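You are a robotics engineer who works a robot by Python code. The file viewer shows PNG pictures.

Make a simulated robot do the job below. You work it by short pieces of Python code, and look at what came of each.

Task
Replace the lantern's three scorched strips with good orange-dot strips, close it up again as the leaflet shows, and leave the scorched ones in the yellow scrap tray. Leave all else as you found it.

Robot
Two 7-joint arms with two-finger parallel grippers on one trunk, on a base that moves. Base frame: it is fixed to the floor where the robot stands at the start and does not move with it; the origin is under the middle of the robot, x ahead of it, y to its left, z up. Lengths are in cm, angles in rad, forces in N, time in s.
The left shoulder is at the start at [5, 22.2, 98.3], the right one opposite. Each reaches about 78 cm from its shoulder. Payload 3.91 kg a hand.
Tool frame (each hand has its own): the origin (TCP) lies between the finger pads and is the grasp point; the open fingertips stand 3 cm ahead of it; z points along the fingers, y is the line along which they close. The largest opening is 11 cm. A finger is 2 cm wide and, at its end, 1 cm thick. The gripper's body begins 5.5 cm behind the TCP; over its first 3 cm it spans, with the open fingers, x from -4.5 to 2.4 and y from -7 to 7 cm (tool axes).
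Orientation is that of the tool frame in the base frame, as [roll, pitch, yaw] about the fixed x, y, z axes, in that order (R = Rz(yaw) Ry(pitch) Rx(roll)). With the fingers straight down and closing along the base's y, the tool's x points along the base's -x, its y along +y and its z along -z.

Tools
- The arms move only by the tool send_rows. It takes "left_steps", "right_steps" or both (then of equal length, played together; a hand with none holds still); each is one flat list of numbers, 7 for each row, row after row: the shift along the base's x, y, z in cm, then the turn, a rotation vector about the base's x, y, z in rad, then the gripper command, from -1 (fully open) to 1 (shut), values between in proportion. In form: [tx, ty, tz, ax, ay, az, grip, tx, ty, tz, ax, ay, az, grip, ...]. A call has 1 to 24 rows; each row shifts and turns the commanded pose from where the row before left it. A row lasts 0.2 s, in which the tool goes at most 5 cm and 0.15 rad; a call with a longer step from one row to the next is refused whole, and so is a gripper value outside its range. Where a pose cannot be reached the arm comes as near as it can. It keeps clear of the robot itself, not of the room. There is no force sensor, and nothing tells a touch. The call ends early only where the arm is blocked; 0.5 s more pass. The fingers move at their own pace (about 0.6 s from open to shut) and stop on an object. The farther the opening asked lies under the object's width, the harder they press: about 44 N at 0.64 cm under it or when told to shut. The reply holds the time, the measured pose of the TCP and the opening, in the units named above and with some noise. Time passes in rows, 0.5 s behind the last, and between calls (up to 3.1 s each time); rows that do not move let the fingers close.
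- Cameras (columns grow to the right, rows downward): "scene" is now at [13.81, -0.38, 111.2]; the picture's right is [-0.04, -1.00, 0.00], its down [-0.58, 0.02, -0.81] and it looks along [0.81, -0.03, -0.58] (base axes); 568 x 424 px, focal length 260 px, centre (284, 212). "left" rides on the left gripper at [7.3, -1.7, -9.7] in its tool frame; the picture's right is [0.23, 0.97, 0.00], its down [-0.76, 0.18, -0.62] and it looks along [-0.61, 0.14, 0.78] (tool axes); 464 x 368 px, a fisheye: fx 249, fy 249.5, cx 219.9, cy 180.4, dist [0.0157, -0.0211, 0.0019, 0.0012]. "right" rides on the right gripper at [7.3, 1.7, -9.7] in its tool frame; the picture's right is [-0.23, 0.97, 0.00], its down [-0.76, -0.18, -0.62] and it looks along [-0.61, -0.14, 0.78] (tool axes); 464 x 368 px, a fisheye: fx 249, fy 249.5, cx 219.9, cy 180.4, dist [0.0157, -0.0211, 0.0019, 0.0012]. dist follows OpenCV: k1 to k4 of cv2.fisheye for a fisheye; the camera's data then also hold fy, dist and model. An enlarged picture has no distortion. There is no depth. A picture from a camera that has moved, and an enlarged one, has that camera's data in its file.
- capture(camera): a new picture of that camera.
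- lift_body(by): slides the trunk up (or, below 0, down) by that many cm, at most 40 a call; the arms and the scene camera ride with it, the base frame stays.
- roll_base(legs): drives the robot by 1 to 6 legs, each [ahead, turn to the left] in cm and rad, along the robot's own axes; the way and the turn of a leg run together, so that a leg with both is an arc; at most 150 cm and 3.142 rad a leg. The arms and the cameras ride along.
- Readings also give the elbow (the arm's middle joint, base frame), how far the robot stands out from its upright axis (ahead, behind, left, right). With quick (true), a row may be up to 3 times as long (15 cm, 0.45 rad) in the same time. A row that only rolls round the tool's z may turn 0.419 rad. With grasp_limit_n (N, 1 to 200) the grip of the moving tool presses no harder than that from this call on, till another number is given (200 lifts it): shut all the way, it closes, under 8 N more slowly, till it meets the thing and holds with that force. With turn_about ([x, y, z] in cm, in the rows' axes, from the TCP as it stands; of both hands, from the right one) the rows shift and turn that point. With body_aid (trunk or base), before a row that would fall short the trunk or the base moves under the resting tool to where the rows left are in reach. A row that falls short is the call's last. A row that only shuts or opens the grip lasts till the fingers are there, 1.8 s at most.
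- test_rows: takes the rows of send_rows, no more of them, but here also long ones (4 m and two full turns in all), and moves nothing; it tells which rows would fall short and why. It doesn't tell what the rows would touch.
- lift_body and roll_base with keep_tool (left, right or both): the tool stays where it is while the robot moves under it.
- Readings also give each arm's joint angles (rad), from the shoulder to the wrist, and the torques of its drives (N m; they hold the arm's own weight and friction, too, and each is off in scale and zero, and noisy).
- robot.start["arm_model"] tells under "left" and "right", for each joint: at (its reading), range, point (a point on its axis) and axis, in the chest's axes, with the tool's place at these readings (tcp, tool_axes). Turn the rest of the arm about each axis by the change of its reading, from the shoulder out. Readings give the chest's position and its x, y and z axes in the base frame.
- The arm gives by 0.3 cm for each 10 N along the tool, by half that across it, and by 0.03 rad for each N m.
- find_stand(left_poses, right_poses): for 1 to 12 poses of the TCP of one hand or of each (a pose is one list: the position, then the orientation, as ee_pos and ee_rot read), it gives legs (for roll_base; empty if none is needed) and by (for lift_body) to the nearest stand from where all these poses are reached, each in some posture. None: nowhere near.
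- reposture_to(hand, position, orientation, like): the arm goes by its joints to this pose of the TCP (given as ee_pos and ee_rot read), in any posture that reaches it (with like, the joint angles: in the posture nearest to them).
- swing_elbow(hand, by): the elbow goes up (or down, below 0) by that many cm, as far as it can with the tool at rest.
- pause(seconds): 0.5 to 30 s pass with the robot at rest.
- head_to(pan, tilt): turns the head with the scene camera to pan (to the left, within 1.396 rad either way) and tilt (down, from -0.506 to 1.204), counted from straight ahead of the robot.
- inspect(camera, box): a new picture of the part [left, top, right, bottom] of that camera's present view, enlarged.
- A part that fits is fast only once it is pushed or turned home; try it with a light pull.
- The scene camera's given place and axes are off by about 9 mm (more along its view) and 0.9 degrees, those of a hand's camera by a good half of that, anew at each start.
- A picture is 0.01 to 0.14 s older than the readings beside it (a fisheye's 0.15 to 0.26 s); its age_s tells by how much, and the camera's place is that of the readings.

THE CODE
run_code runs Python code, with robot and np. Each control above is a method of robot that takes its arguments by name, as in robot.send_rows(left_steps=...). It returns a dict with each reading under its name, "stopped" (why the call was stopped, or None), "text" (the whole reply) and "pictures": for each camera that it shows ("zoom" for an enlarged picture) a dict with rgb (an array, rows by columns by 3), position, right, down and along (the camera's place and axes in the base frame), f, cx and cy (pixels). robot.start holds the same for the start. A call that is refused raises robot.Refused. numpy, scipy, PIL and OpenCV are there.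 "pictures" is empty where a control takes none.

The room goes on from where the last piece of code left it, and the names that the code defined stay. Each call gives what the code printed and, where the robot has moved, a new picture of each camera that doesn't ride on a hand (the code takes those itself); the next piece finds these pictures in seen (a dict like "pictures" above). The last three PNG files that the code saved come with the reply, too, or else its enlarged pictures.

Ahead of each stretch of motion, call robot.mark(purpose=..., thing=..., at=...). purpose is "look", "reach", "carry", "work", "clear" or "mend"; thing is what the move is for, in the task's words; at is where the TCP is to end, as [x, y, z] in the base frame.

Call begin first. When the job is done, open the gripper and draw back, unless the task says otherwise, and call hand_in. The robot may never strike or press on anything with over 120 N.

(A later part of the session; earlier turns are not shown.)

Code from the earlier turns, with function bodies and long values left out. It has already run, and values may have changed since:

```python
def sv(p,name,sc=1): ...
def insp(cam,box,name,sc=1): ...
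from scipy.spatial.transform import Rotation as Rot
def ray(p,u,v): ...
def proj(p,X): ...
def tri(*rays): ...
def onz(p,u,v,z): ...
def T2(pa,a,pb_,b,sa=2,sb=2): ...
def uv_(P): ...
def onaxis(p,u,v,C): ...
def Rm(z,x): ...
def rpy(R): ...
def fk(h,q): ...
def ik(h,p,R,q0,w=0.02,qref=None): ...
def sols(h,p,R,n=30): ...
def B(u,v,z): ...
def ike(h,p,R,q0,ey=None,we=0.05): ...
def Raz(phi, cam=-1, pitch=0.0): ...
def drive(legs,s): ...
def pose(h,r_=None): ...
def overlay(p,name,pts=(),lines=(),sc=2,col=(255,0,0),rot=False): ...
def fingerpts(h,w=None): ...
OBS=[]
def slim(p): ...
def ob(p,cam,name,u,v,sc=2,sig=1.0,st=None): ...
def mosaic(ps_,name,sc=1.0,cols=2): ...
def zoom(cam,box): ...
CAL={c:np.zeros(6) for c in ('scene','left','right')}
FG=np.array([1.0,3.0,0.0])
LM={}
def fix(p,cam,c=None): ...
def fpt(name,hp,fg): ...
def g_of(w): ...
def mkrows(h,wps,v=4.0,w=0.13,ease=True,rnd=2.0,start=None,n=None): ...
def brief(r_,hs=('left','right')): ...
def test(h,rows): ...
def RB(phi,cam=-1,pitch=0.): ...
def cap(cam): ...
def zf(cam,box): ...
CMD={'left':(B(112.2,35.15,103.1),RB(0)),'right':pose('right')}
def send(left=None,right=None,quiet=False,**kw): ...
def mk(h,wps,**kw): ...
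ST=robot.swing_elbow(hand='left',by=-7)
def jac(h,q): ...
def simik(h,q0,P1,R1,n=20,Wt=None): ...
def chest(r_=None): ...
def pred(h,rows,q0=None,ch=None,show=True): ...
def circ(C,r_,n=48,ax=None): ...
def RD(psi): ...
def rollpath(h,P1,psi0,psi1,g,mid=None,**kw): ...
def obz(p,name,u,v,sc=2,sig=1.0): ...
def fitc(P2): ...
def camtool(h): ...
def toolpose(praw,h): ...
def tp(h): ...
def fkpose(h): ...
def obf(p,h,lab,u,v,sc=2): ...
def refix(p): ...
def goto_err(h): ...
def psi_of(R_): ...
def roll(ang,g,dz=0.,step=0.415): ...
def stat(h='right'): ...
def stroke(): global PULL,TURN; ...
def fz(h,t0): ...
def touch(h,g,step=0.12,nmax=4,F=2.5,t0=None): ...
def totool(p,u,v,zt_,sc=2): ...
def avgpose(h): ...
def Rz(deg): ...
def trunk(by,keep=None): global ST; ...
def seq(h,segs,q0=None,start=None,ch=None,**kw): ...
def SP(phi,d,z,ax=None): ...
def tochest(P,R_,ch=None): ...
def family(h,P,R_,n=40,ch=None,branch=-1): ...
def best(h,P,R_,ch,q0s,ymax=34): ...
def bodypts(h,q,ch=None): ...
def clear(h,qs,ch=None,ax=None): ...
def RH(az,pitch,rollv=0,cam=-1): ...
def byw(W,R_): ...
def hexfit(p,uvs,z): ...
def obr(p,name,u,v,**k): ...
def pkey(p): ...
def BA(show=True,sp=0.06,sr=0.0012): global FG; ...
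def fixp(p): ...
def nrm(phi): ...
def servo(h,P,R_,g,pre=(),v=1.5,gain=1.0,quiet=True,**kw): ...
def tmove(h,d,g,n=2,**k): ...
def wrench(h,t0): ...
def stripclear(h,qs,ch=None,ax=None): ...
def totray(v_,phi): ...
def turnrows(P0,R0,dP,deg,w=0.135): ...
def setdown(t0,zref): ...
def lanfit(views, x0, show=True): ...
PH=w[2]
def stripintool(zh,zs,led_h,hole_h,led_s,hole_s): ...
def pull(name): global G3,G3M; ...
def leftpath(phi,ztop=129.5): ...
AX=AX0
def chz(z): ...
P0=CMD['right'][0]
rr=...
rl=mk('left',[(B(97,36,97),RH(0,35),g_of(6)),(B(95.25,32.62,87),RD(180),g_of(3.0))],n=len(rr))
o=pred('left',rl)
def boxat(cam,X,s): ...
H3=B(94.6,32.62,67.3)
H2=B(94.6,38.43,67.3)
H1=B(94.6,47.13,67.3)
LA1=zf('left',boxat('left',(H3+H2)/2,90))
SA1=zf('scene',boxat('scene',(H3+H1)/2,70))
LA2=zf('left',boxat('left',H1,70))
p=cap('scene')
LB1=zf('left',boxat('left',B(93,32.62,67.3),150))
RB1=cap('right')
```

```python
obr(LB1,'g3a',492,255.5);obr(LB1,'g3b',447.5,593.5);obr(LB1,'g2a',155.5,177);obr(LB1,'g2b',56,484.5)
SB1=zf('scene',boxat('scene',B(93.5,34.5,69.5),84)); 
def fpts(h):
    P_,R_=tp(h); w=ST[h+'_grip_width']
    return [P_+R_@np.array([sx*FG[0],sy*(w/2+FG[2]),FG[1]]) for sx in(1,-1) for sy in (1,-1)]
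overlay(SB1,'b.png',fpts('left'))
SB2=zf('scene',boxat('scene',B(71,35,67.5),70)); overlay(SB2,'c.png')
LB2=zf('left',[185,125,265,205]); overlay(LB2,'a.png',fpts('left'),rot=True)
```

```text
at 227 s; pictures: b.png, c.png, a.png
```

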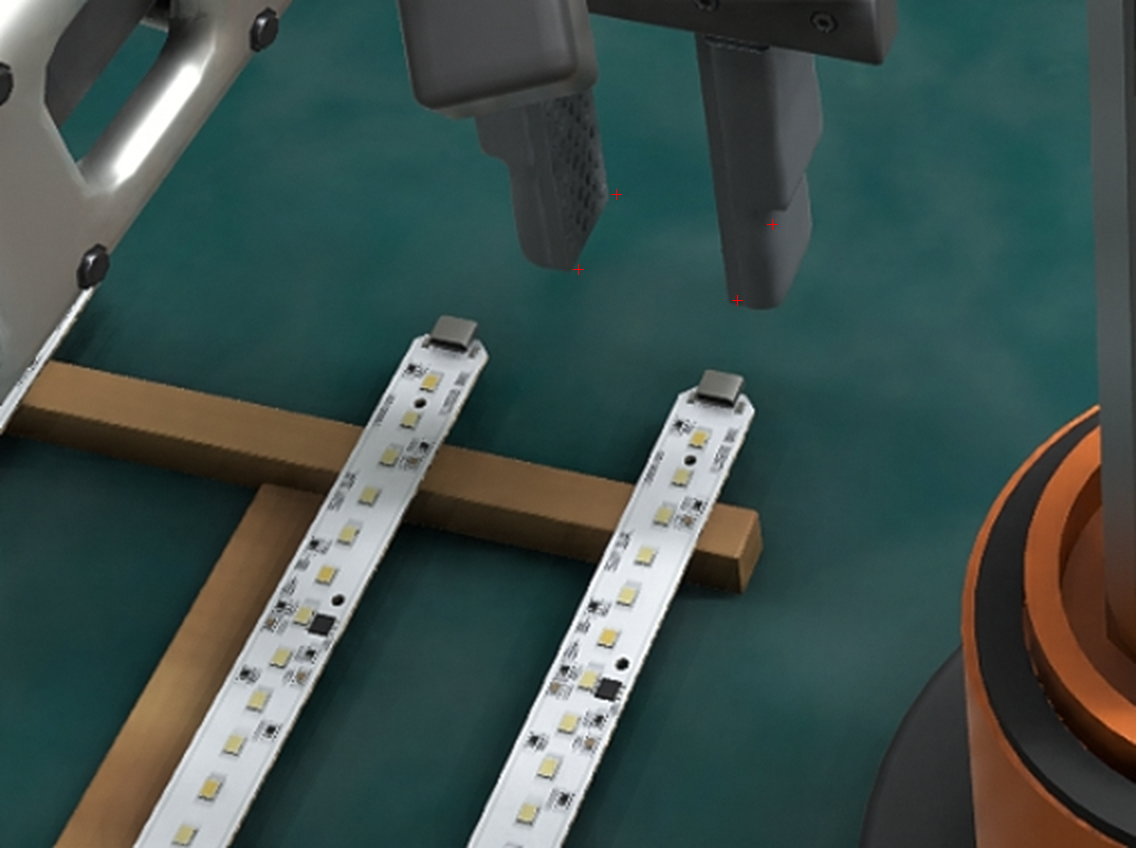

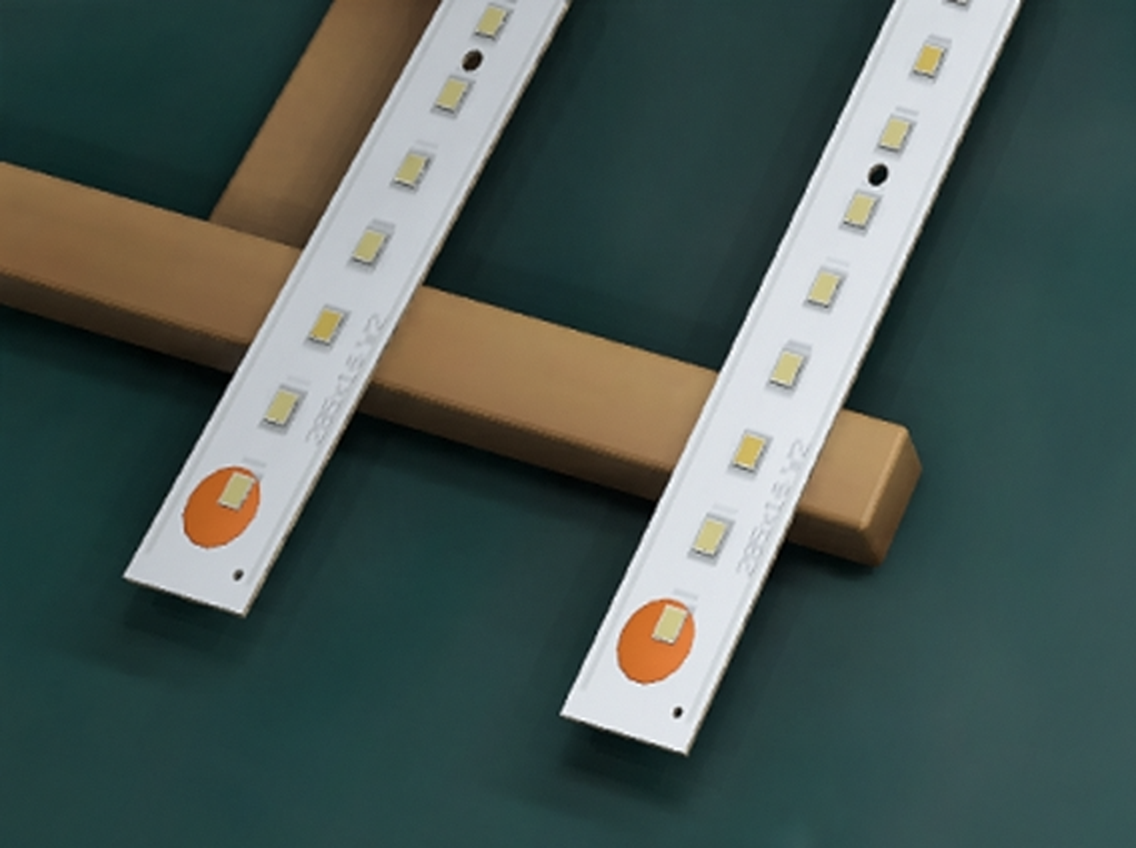

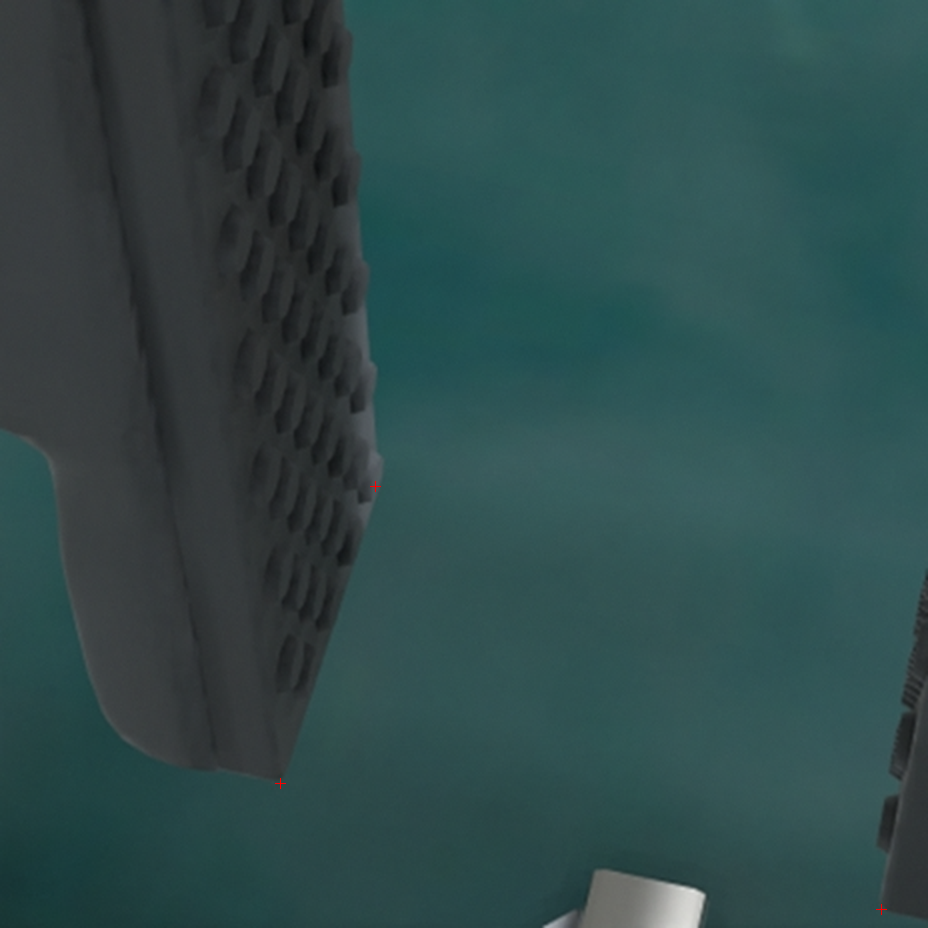

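```python
obz(SB1,'g3a',690,460);obz(SB1,'g3b',622.5,664);obz(SB1,'g2a',420,403);obz(SB1,'g2b',338,600)
obf(SB1,'left','++',573,270);obf(SB1,'left','+-',730,303);obf(SB1,'left','-+',609,197)
obf(LB2,'left','++',928-281,928-781);obf(LB2,'left','+-',928-884,928-910)
BA()
for k in ['g3a','g3b','g2a','g2b','g1a','g1b']: print(k,uv_(LM[k]))
zf_=np.mean([LM[k][2] for k in ['g3a','g3b','g2a','g2b']])
s2=refix(SB2)
for nm,(a,b) in {'3':((561,712),(688,752)),'2':((123,575),(245,613))}.items():
    A_=onz(s2,a[0]/2,a[1]/2,zf_);B_=onz(s2,b[0]/2,b[1]/2,zf_); m_=(A_+B_)/2; LM['end'+nm]=m_; d=uv_(LM['g%sa'%nm]-m_)
    print(nm,uv_(m_),'w',np.linalg.norm(A_-B_),'len',np.linalg.norm(d),'dir deg',np.degrees(np.arctan2(d[1],d[0])))
stat('left')
```

```text
scene [-0.141 -0.863  1.048] [4.684 4.708 6.829]
left [ 0.478  0.212 -0.661] [2.129 0.892 0.105]
right [-0.49  -0.252  0.25 ] [ 4.515 -3.21  -2.204]
FG [0.968 2.89  0.089] rms 0.07252071720793378 pert rms [0.111 0.027 0.012 0.383 0.785 0.251]
[('l', 'ring', 0.26), ('l', 'lfTR', 0.27), ('l', 'lfTR', 0.18), ('r', 'knob', 0.15), ('r', 'dot1', 0.14), ('r', 'dot2', 0.45), ('r', 'dot3', 0.38), ('r', 'bFL', 0.16), ('r', 'plFL', 0.26)]
g3a [94.908 32.63  67.505]
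g3b [90.161 32.208 67.477]
g2a [94.974 38.443 67.459]
g2b [90.21  38.018 67.462]
g1a [95.071 47.181 67.395]
g1b [90.303 46.744 67.42 ]
3 [68.348 32.826 67.476] w 1.6357428951606805 len 26.561424342861315 dir deg -0.4236133794925242
2 [68.378 38.629 67.476] w 1.6436249447031561 len 26.59678110098715 dir deg -0.4008365144638235
[95.356 32.651 76.062] cmd [95.25 32.62 76.  ] psi 180.0 180.0 tq [13.86, -0.23, 3.19, 4.27, -0.03, -0.13, 0.12] w 3.01 q7 0.157
at 227 s; pictures: none, as the robot has not moved
```

```python
def corr(h):
    m=[tp(h) for _ in range(3)]; b=pose(h); Pm=0.85*np.mean([a[0] for a in m],0)+0.15*b[0]; Rm_=Rot.from_matrix([a[1] for a in m]+[b[1]]).mean().as_matrix()
    return Pm,Rm_
def aim(h,P,R_):
    Pm,Rm_=corr(h); return P-(Pm-CMD[h][0]),(Rm_@CMD[h][1].T).T@R_
PK3=(B(95.2,32.63,70.15),RD(179.6))
Pl,Rl=aim('left',*PK3)
Pr,Rr_=aim('right',B(95.8,-18.5,69.85),RD(180))
rr=mk('right',[(Pr,Rr_,1)],n=5); rl=mk('left',[(Pl,Rl,g_of(2.6))],n=5)
robot.mark(purpose='carry',thing='scorched strip to the yellow scrap tray',at=list(Pr))
send(left=rl,right=rr)
LC=zf('left',[175,115,285,225]); overlay(LC,'a.png',fpts('left')+[LM['g3a']],rot=True)
SC=zf('scene',boxat('scene',B(95,32.6,68.5),50)); overlay(SC,'b.png',fpts('left')+[LM['g3a']])
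RB1=cap('right'); overlay(RB1,'c.png',rot=True)
P_,R_=corr('left'); print(R_.T@(LM['g3a']-P_),R_.T@(LM['end3']-P_))
```

```text
t 229.1 stopped None
 left uvz [95.179 32.739 70.18 ] z-axis [-0.001 -0.001 -1.   ] x-axis [-1.     0.002  0.001] w 2.66 q [ 0.78  0.17 -0.34  0.82  0.35 -1.55  0.12] tq [12.66 -0.05  2.23  3.76 -0.1  -0.1   0.22] elbow [66.5 35.6 91.7]
 right uvz [ 95.768 -18.372  69.92 ] z-axis [-0.004  0.001 -1.   ] x-axis [-1.     0.     0.004] w 1.54 q [ 1.15  0.45 -1.52  0.72  1.42 -1.2   0.29] tq [ 8.66  0.71  4.66  1.01  0.04  0.18 -0.05] elbow [ 69.9 -24.3  99.6]
  meas-cmd left [0.067 0.162 0.088] [-2.02  -1.772  3.568]
  meas-cmd right [-0.023 -0.1    0.105] [0.682 4.054 7.721]
[ 0.221 -0.044  2.776] [26.782  0.109  2.813]
at 229 s; pictures: scene, a.png, b.png, c.png
```

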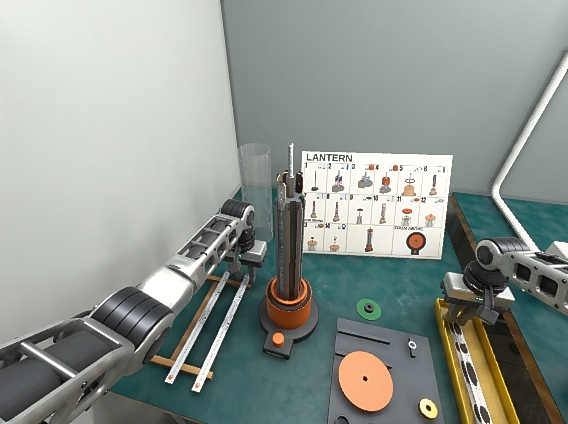

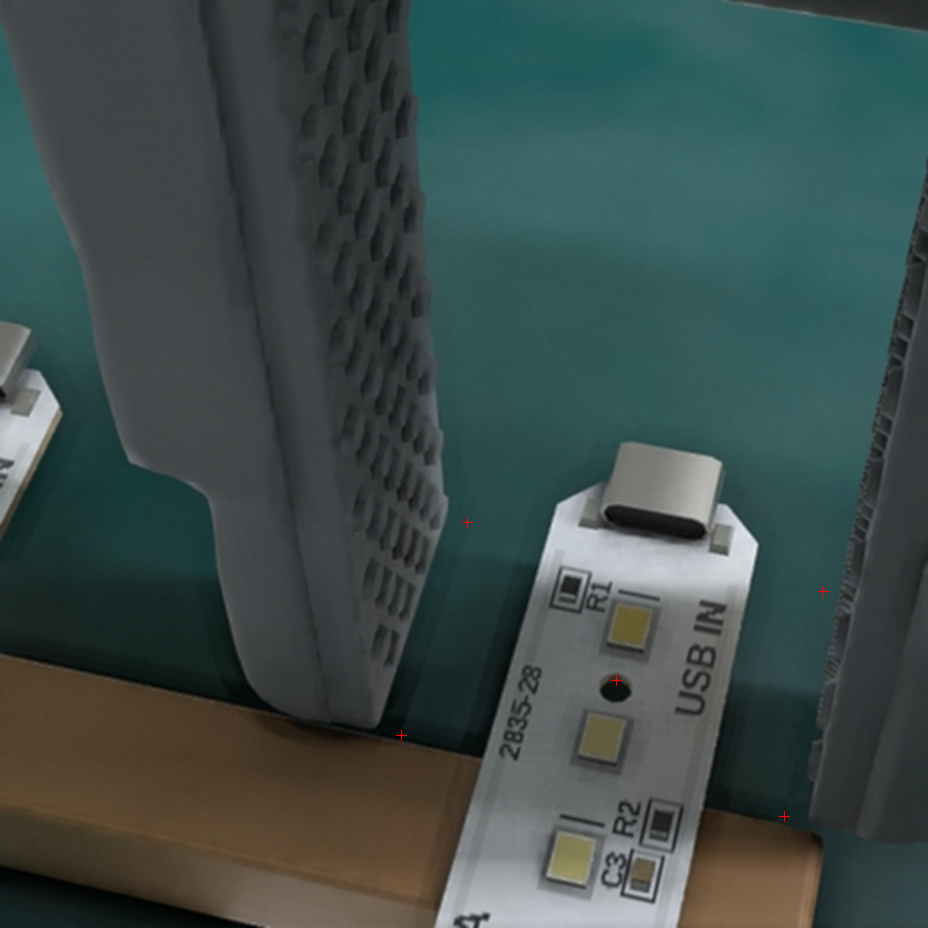

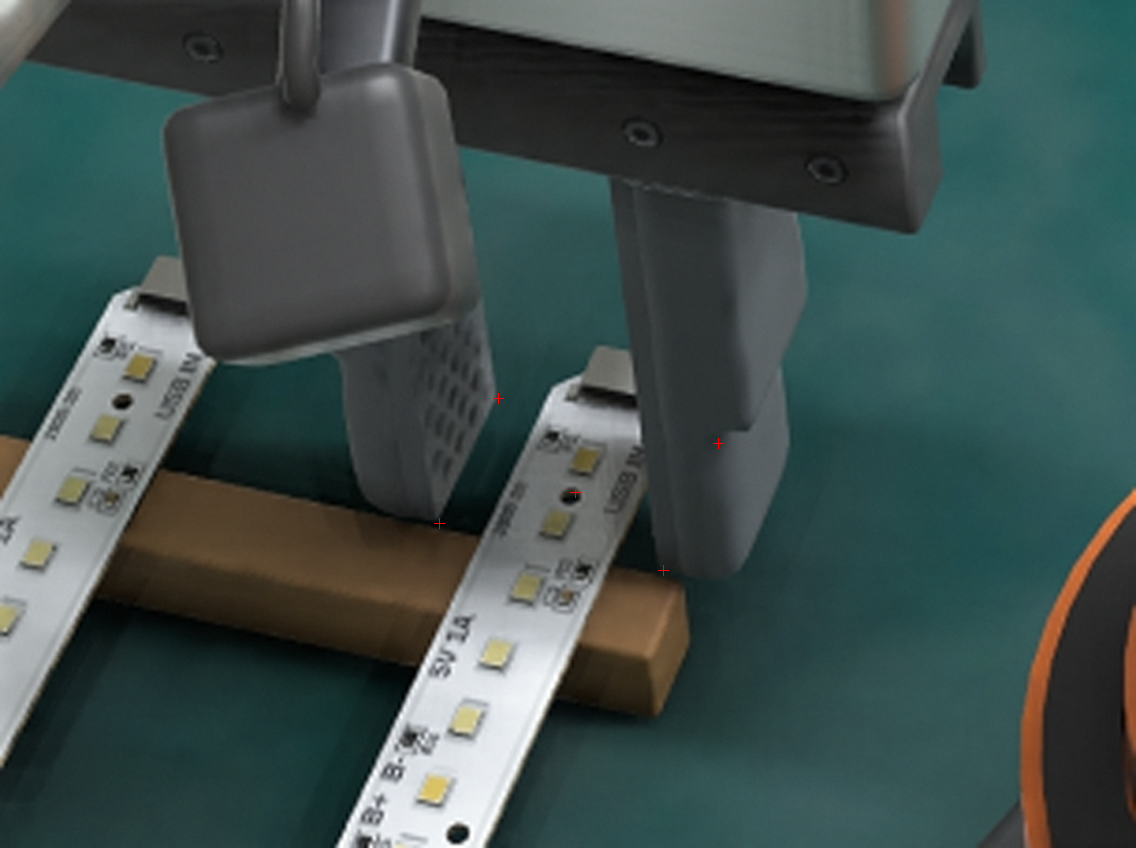

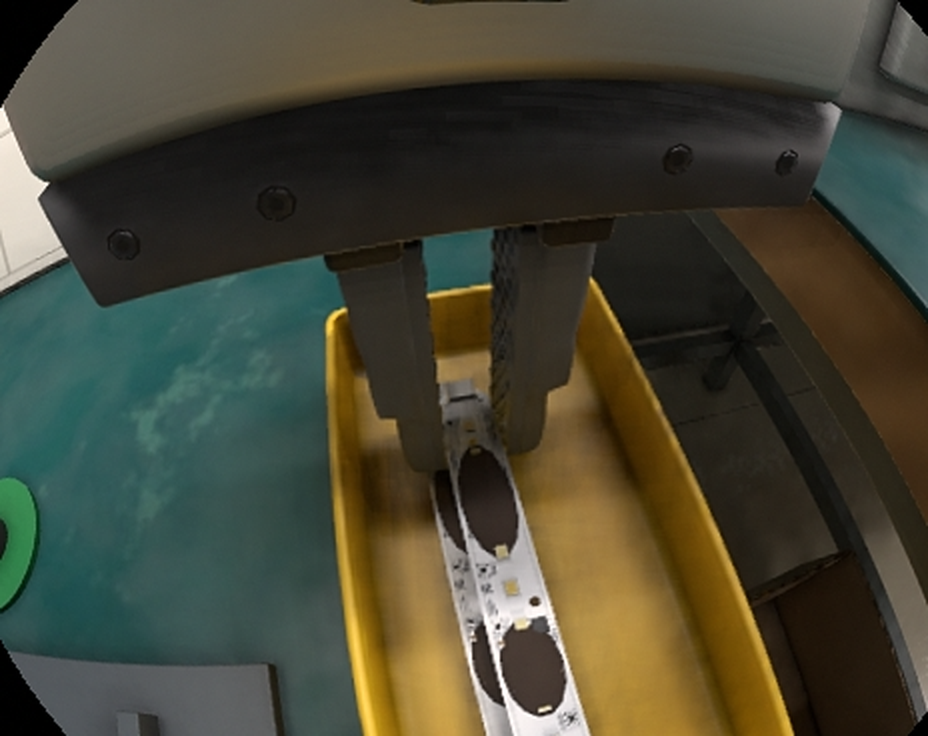

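```python
robot.mark(purpose='reach',thing='good orange-dot strip',at=list(CMD['left'][0]+[0,0,-0.12]))
send(left=[[0,0,-0.12,0,0,0,g_of(2.6)]],right=[[0,0,-0.1,0,0,0,g_of(2.4)]],quiet=True,grasp_limit_n=15)
send(left=[[0,0,0,0,0,0,1]],grasp_limit_n=15,quiet=True)
print(ST['left_grip_width'],ST['right_grip_width'])
LD=zf('left',[175,115,285,225]); overlay(LD,'a.png',fpts('left')+[LM['g3a']],rot=True)
RB1=cap('right'); overlay(RB1,'c.png',rot=True)
P_,R_=corr('left'); print(R_.T@(LM['g3a']-P_),R_.T@(LM['end3']-P_))
ch1=chest()
def arc(a0,a1,z,cam,g,pitch=0,d=0,step=10,ax=None):
    n=max(1,int(np.ceil(abs(a1-a0)/step))); return [(SP(a,d,z,ax),RH(a,pitch,0,cam),g) for a in np.linspace(a0,a1,n+1)[1:]]
for cam_ in (1,-1):
  for z_,pt in ((95,0),(90,0),(92,20)):
    print('== cam',cam_,'z',z_,'pitch',pt)
    mid=RH(40,50,-90 if cam_==1 else 0)
    rr=mk('right',[(B(95.8,-18.4,78),None,None),(B(90,-6,92),mid,g_of(5)),(SP(57.6,9,z_),RH(57.6,pt,0,cam_),g_of(7.5)),(SP(57.6,0,z_),None,None)])
    o=pred('right',rr); print(clear('right',o['qs'][:-4])); st=(SP(57.6,0,z_),RH(57.6,pt,0,cam_))
    o1=pred('right',mkrows('right',arc(57.6,-5,z_,cam_,1,pt),start=st),q0=o['q']); print(clear('right',o1['qs']))
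    o2=pred('right',mkrows('right',arc(57.6,115,z_,cam_,1,pt),start=st),q0=o['q'])
```

```text
1.55 2.45
[ 0.299 -0.161  2.493] [26.86  -0.078  2.485]
== cam 1 z 95 pitch 0
right rows 38: q end [ 1.1   0.43 -1.54  1.74 -0.7  -0.33 -1.31] margin 0.34 (j4) maxdq 0.16 elbow v -36.5..-23.8 z>=98.5 end [ 69.2 -23.8  98.5] wrist v<=3.4 err 0.00
lantern 2.8 lowest 67.2 wall 40.9
right rows 10: q end [ 0.97 -0.12 -1.54  1.51 -0.61 -1.69 -1.64] margin 0.29 (j2) maxdq 0.20 elbow v -23.5..-7.7 z>=94.5 end [68.6 -7.7 94.5] wrist v<=21.2 err 0.00
lantern -1.4 lowest 88.5 wall 25.8
right rows 9: q end [ 1.11  0.03 -1.08  0.69 -0.64  1.43 -1.66] margin 0.43 (j2) maxdq 0.27 elbow v -24.0..-12.1 z>=94.0 end [ 71.5 -12.1  98.6] wrist v<=2.8 err 0.00
== cam 1 z 90 pitch 0
right rows 38: q end [ 0.92  0.4  -1.44  1.63 -1.01 -0.24 -1.17] margin 0.37 (j4) maxdq 0.19 elbow v -36.5..-22.9 z>=94.1 end [ 66.9 -22.9  94.1] wrist v<=3.4 err 0.00
lantern 2.8 lowest 67.2 wall 40.9
right rows 10: q end [ 0.79 -0.13 -1.48  1.4  -0.8  -1.56 -1.61] margin 0.28 (j2) maxdq 0.20 elbow v -22.7..-7.4 z>=90.5 end [65.2 -7.4 90.5] wrist v<=21.2 err 0.00
lantern -1.4 lowest 84.0 wall 25.8
right rows 9: q end [ 1.05 -0.1  -0.89  0.43 -0.86  1.56 -1.79] margin 0.30 (j2) maxdq 0.37 elbow v -22.6..-8.5 z>=88.7 end [70.5 -8.5 97.5] wrist v<=2.8 err 0.00
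== cam 1 z 92 pitch 20
right rows 38: q end [ 1.42  0.39 -1.8   1.75  0.1  -0.4  -1.76] margin 0.39 (j4) maxdq 0.14 elbow v -36.5..-22.6 z>=100.6 end [ 72.3 -22.6 106.3] wrist v<=4.4 err 0.00
lantern 3.0 lowest 67.1 wall 41.0
right rows 10: q end [ 1.19 -0.11 -1.63  1.54 -0.01 -1.74 -1.49] margin 0.27 (j6) maxdq 0.19 elbow v -22.4..-7.7 z>=100.1 end [ 71.6  -7.7 100.1] wrist v<=21.1 err 0.00
lantern -1.6 lowest 88.6 wall 25.8
right rows 9: q end [ 1.51  0.06 -2.01  0.81  0.02  1.19 -1.84] margin 0.46 (j2) maxdq 0.21 elbow v -22.8..-13.1 z>=106.9 end [ 74.1 -13.1 108.2] wrist v<=3.8 err 0.00
== cam -1 z 95 pitch 0
right rows 21: q end [ 0.77  0.36 -1.13  1.73  0.22 -0.21  0.61] margin 0.42 (j4) maxdq 0.19 elbow v -36.6..-21.9 z>=91.1 end [ 64.8 -21.9  91.2] wrist v<=3.3 err 0.00
lantern 3.7 lowest 67.1 wall 41.9
right rows 10: q end [ 0.13 -0.5  -0.73  1.51 -1.53 -0.87  1.06] margin -0.10 (j2) maxdq 0.25 elbow v -20.8..2.4 z>=83.0 end [49.2  2.4 86. ] wrist v<=21.0 err 0.00
lantern -1.4 lowest 77.0 wall 25.8
right rows 9: q end [ 1.38  0.03 -1.92  0.66  0.24  1.39  1.19] margin 0.43 (j2) maxdq 0.23 elbow v -23.9..-12.2 z>=93.0 end [ 73.5 -12.2 104.8] wrist v<=2.7 err 0.00
== cam -1 z 90 pitch 0
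right rows 21: q end [ 0.67  0.33 -1.12  1.62  0.17 -0.09  0.56] margin 0.46 (j4) maxdq 0.19 elbow v -36.5..-21.1 z>=89.0 end [ 63.  -21.1  89.1] wrist v<=3.3 err 0.00
lantern 3.7 lowest 67.1 wall 41.9
right rows 10: q end [-0.22 -1.36  0.26  1.4  -1.01  0.54 -0.37] margin -0.96 (j2) maxdq 0.42 elbow v -20.0..15.9 z>=82.3 end [ 44.8  15.9 104. ] wrist v<=21.0 err 0.00
lantern -1.4 lowest 76.3 wall 25.8
right rows 9: q end [ 1.24 -0.09 -1.85  0.37  0.13  1.53  1.16] margin 0.31 (j2) maxdq 0.28 elbow v -22.9..-8.5 z>=90.8 end [ 72.   -8.5 100.9] wrist v<=2.7 err 0.00
== cam -1 z 92 pitch 20
right rows 18: q end [ 1.03  0.39 -1.35  1.75  0.54 -0.5   0.57] margin 0.44 (j4) maxdq 0.19 elbow v -36.4..-22.7 z>=96.8 end [ 68.8 -22.7  96.9] wrist v<=4.3 err 0.00
lantern 5.4 lowest 67.1 wall 43.8
right rows 10: q end [ 0.7  -0.19 -1.17  1.54 -0.59 -1.57  1.17] margin 0.21 (j2) maxdq 0.19 elbow v -22.1..-5.6 z>=88.8 end [63.5 -5.6 89.4] wrist v<=20.9 err 0.00
lantern -1.6 lowest 82.8 wall 25.8
right rows 9: q end [ 1.67 -0.11 -2.6   0.79  0.69  1.3   1.05] margin -0.03 (j3) maxdq 0.50 elbow v -23.5..-8.9 z>=98.7 end [ 73.9  -8.9 112.4] wrist v<=3.7 err 0.00
at 231 s; pictures: scene, a.png, c.png
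```

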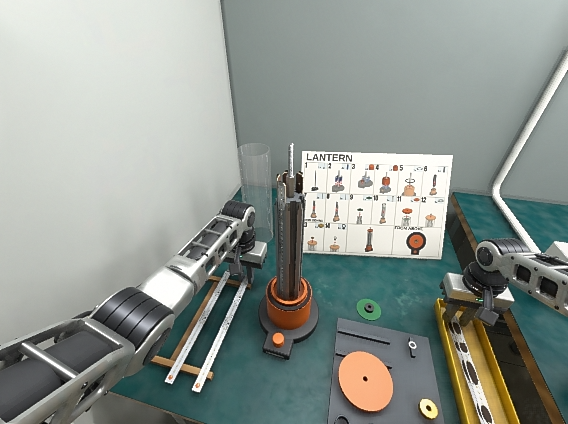

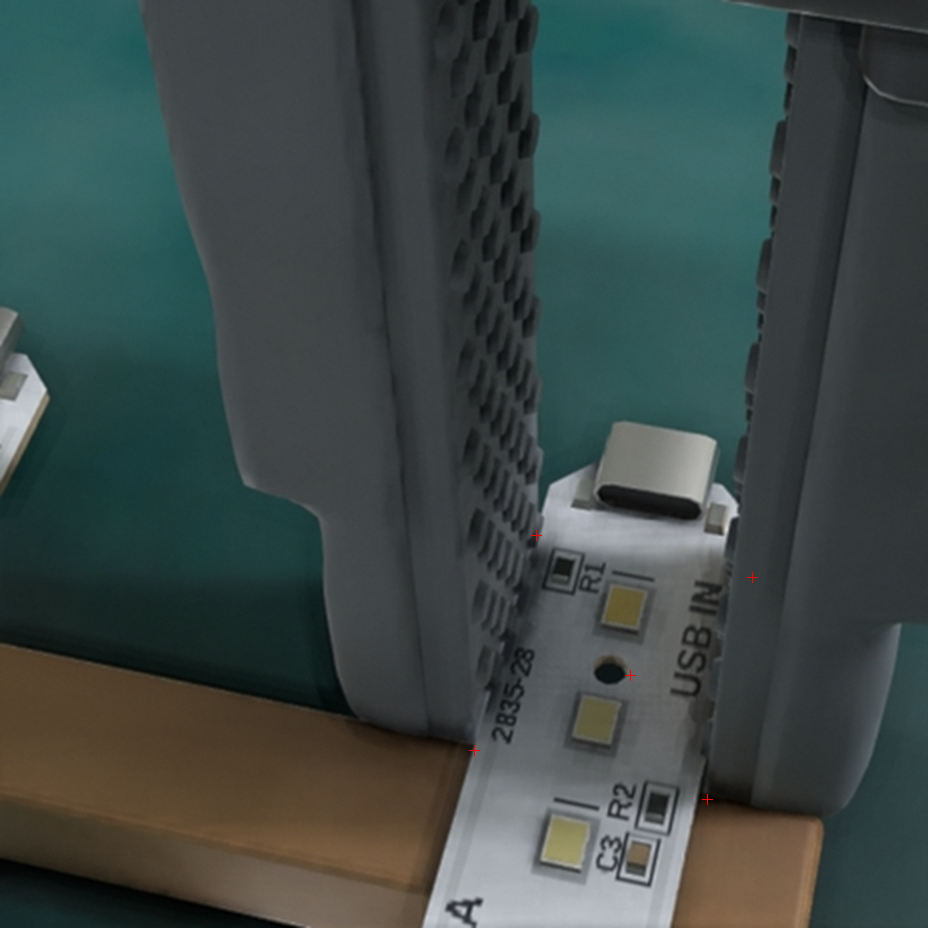

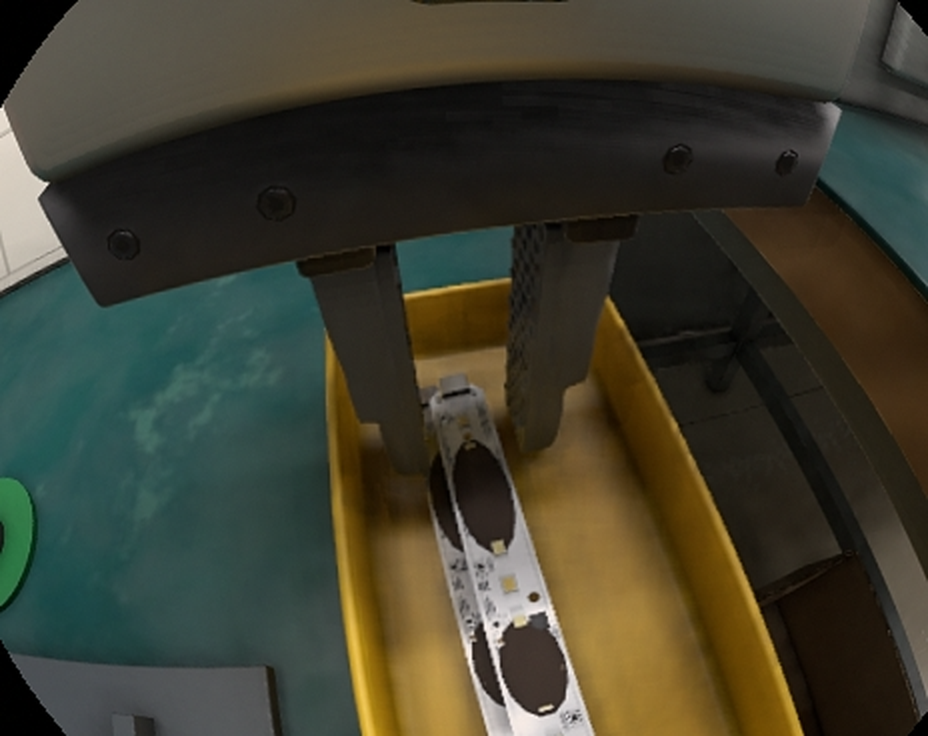

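```python
LE=zf('left',[170,30,300,160]); overlay(LE,'a.png',rot=True)
SE=zf('scene',boxat('scene',B(93,32.6,68),50)); overlay(SE,'b.png',fpts('left')+[LM['g3a']])
for i in range(4): print(uv_(tp('left')[0]))
print(uv_(pose('left')[0]),uv_(CMD['left'][0]))
c,C=chest(); print(uv_(c+C@fk('left',np.array(ST['left_joint angles']))[0]))
```

```text
[95.211 32.764 70.023]
[95.211 32.764 70.023]
[95.211 32.764 70.023]
[95.211 32.764 70.023]
[95.166 32.833 69.87 ] [95.112 32.577 69.972]
[95.019 32.716 69.825]
at 231 s; pictures: a.png, b.png
```

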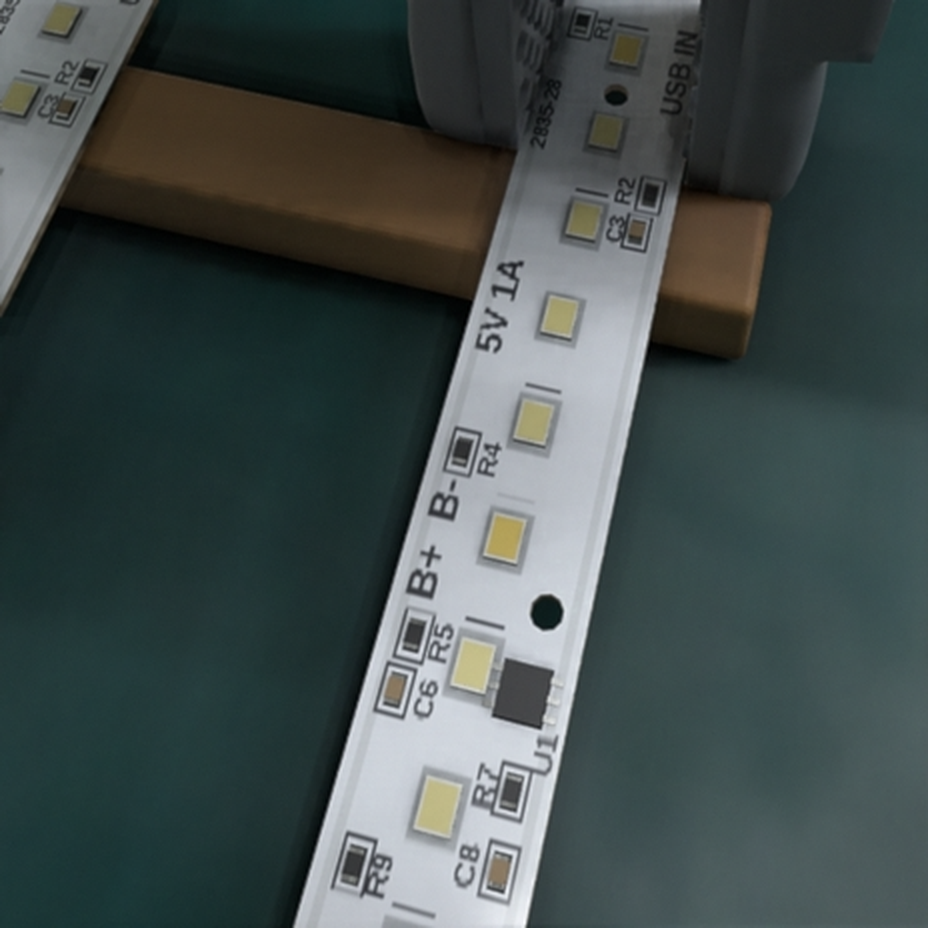

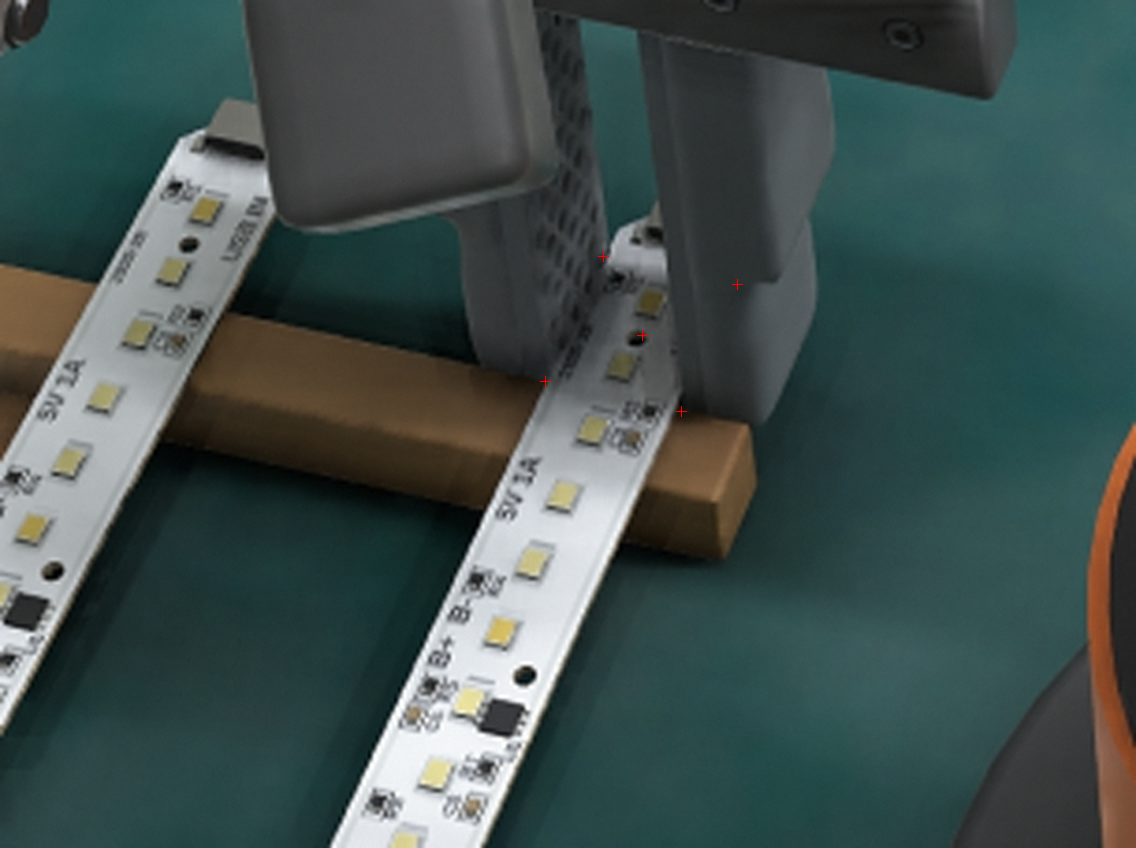

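```python
DH=np.mean([np.linalg.norm(LM['g%da'%k]-LM['g%db'%k]) for k in (1,2,3)]);print(DH)
def depth_in(p,a,b):
    A1=totool(p,928-a[0],928-a[1],2.6);B1=totool(p,928-b[0],928-b[1],2.6)
    P_,R_=toolpose(p['raw'],p['cam']); o=R_.T@(p['position']-P_)
    s=DH/np.linalg.norm(A1-B1); A2=o+(A1-o)*s; B2=o+(B1-o)*s; print('cam',o,'hole a',A2,'hole b',B2); return A2,B2
GA,GB=depth_in(LE,(616,95.5),(547,612))
print(totool(LD,928-610,928-670,GA[2]))
```

```text
4.779051477293469
cam [  7.653  -1.289 -10.349] hole a [0.306 0.004 2.514] hole b [ 5.064 -0.45   2.514]
[0.299 0.005 2.514]
at 231 s; pictures: none, as the robot has not moved
```

```python
def leftup(v_,phi,zend=129.6,dend=9):
    P0=CMD['left'][0]
    return [(P0+[0,0,4],None,1),(B(96,min(max(v_,34.5),40),90),RH(0,58),1),(B(94,34,108),RH(-12,22),1),(B(88.5,30.5,123),RH(phi*0.8,3),1),(SP(phi,dend,zend),RB(phi),1)]
rr=mk('right',[(B(95.8,-18.4,78),None,None),(B(90,-7,93),RH(40,45,-80),g_of(5)),(SP(57.6,10,95),RH(57.6,0,0,1),g_of(7.5))],v=4.2,w=0.145)
o=pred('right',rr); print(clear('right',o['qs'])); print(test('right',rr))
rl=mk('left',leftup(32.6,-35),v=3.2,w=0.1); o=pred('left',rl); print(clear('left',o['qs']),stripclear('left',o['qs']),o['qs'][:,5].min()); print(test('left',rl))
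print(np.round(o['el'][::3],1))
```

```text
right rows 33: q end [ 1.03  0.76 -1.54  2.06 -0.83 -0.34 -1.24] margin 0.32 (j4) maxdq 0.18 elbow v -37.7..-25.5 z>=99.3 end [ 64.1 -32.2  99.3] wrist v<=-5.0 err 0.00
lantern 2.8 lowest 67.2 wall 40.3
every row is in reach
left rows 24: q end [ 1.16  0.31  0.02  2.27  0.9  -1.68  0.31] margin 0.24 (j4) maxdq 0.18 elbow v 35.9..42.9 z>=89.5 end [ 71.1  40.5 101.5] wrist v<=39.3 err 0.00
lantern 3.2 lowest 66.9 wall 6.4 strip: lantern 3.4 own arm 13.4 lowest 68.6 -1.7257922332018436
every row is in reach
[[66.4 35.9 91.4]
 [64.2 38.5 90. ]
 [62.9 40.5 89.6]
 [62.1 41.8 89.5]
 [62.2 42.6 89.9]
 [63.7 42.9 91.4]
 [66.6 42.5 94.6]
 [69.7 41.3 98.9]]
at 231 s; pictures: scene
```

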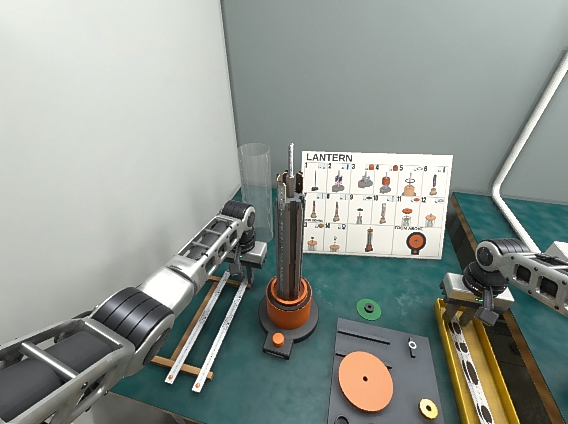

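```python
rr=mk('right',[(B(95.8,-18.4,78),None,None),(B(90,-7,93),RH(40,45,-80),g_of(5)),(SP(57.6,10,95),RH(57.6,0,0,1),g_of(7.5))],v=4.2,w=0.145)
rl=mk('left',leftup(32.6,-35),n=len(rr))
robot.mark(purpose='carry',thing='good orange-dot strip to the lantern',at=list(SP(-35,9,129.6)))
send(left=rl,right=rr,grasp_limit_n=15)
p=cap('scene'); overlay(p,'s.png')
LF=zf('left',[170,30,300,160]); overlay(LF,'a.png',rot=True)
R1=cap('right'); 
def lanlines(ph=None,ax=None,z0=78,z1=100):
    ph=PH if ph is None else ph
    return [[SP(ph+30+60*k,2.8,z0,ax),SP(ph+30+60*k,2.8,z1,ax)] for k in range(6)]
overlay(R1,'c.png',[SP(PH+60*k,2.18,104.15) for k in range(6)]+[B(*AX,109.47)],lanlines())
```

```text
t 238.8 stopped None
 left uvz [ 81.155  24.822 129.54 ] z-axis [ 0.82  -0.572  0.003] x-axis [ 0.002 -0.002 -1.   ] w 1.55 q [ 1.16  0.31  0.02  2.27  0.91 -1.67  0.31] tq [10.81 -0.17  2.85 -1.14 -0.26  0.82  0.12] elbow [ 71.4  40.6 101.4]
 right uvz [83.132 10.832 94.81 ] z-axis [0.532 0.847 0.   ] x-axis [-0.009  0.006  1.   ] w 7.45 q [ 1.01  0.77 -1.53  2.05 -0.88 -0.32 -1.2 ] tq [ 6.18  0.21  8.27  3.58 -0.17 -0.35 -0.1 ] elbow [ 64.  -32.   99.1]
  meas-cmd left [ 0.063  0.159 -0.06 ] [-1.808 -2.133  1.865]
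  meas-cmd right [ 0.026 -0.226 -0.19 ] [-5.557 -9.257  4.098]
at 239 s; pictures: scene, s.png, a.png, c.png
```

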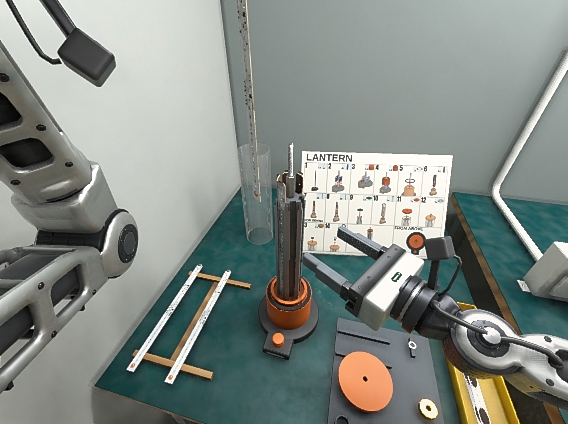

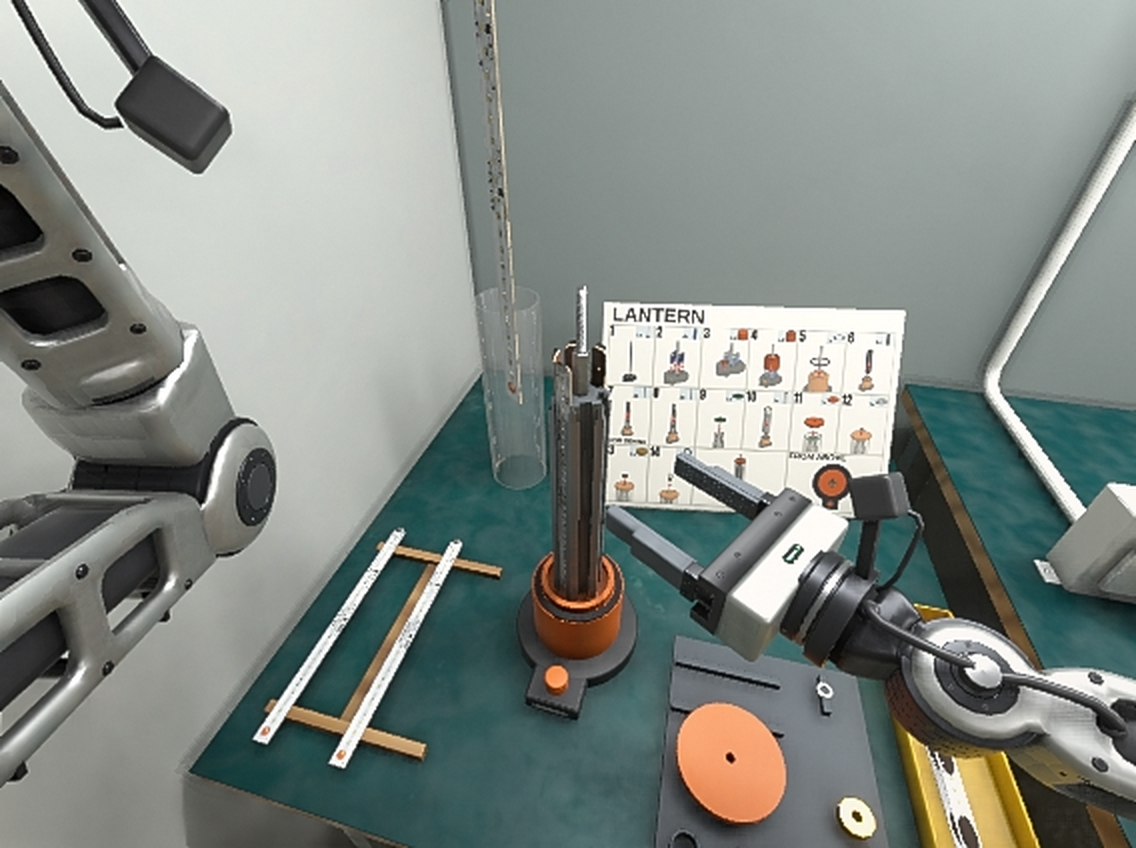

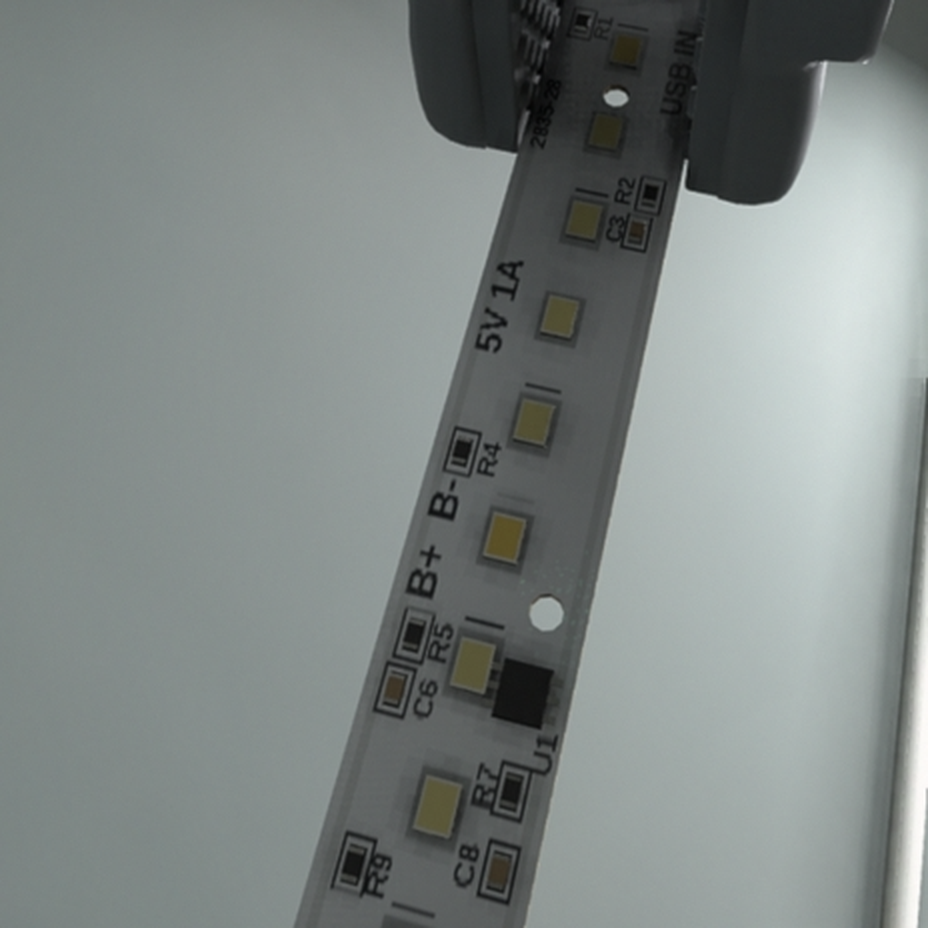

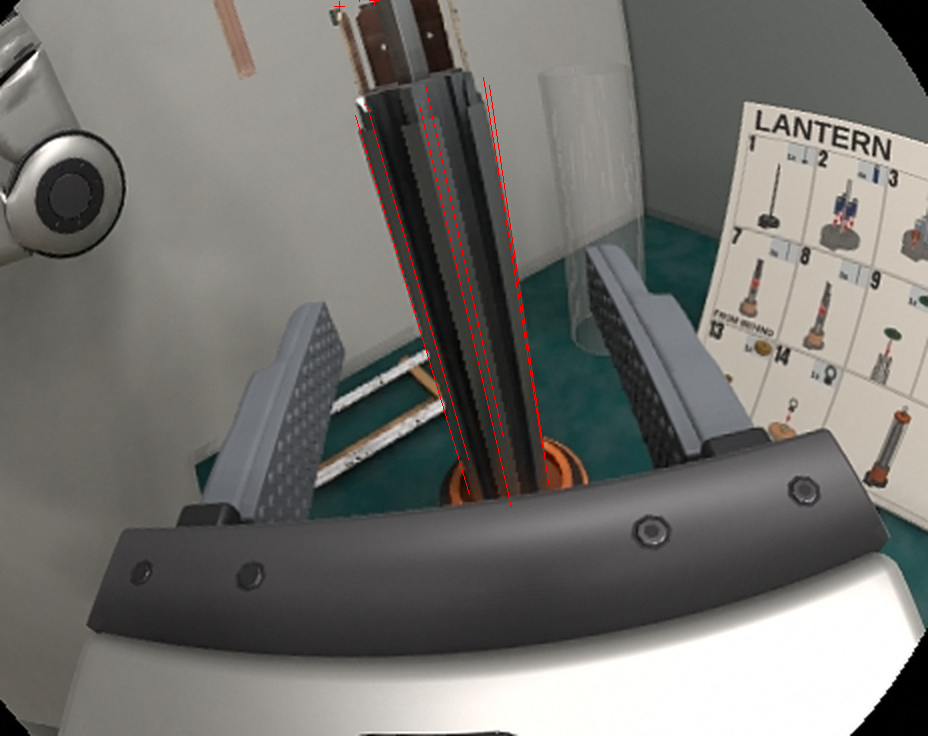

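```python
def tipw(TIP=None):
    P_,R_=tp('left'); T=TIPT if TIP is None else TIP
    return [P_+R_@(T+[0,s*0.8,0]) for s in (1,-1)]
TIPT=np.array([26.87,0,2.51])
R2=zf('right',[100,0,260,160]); overlay(R2,'a.png',[SP(PH+60*k,2.18,104.15) for k in range(6)]+tipw(),lanlines())
S2=zf('scene',[240,135,330,203]); overlay(S2,'b.png',[SP(PH+60*k,2.18,104.15) for k in range(6)]+[B(*AX,109.47)]+tipw())
S3=zf('scene',[245,270,335,338]); overlay(S3,'c.png',[],[circ(B(*AX,75.9),4.9)])
```

```text
at 239 s; pictures: a.png, b.png, c.png
```

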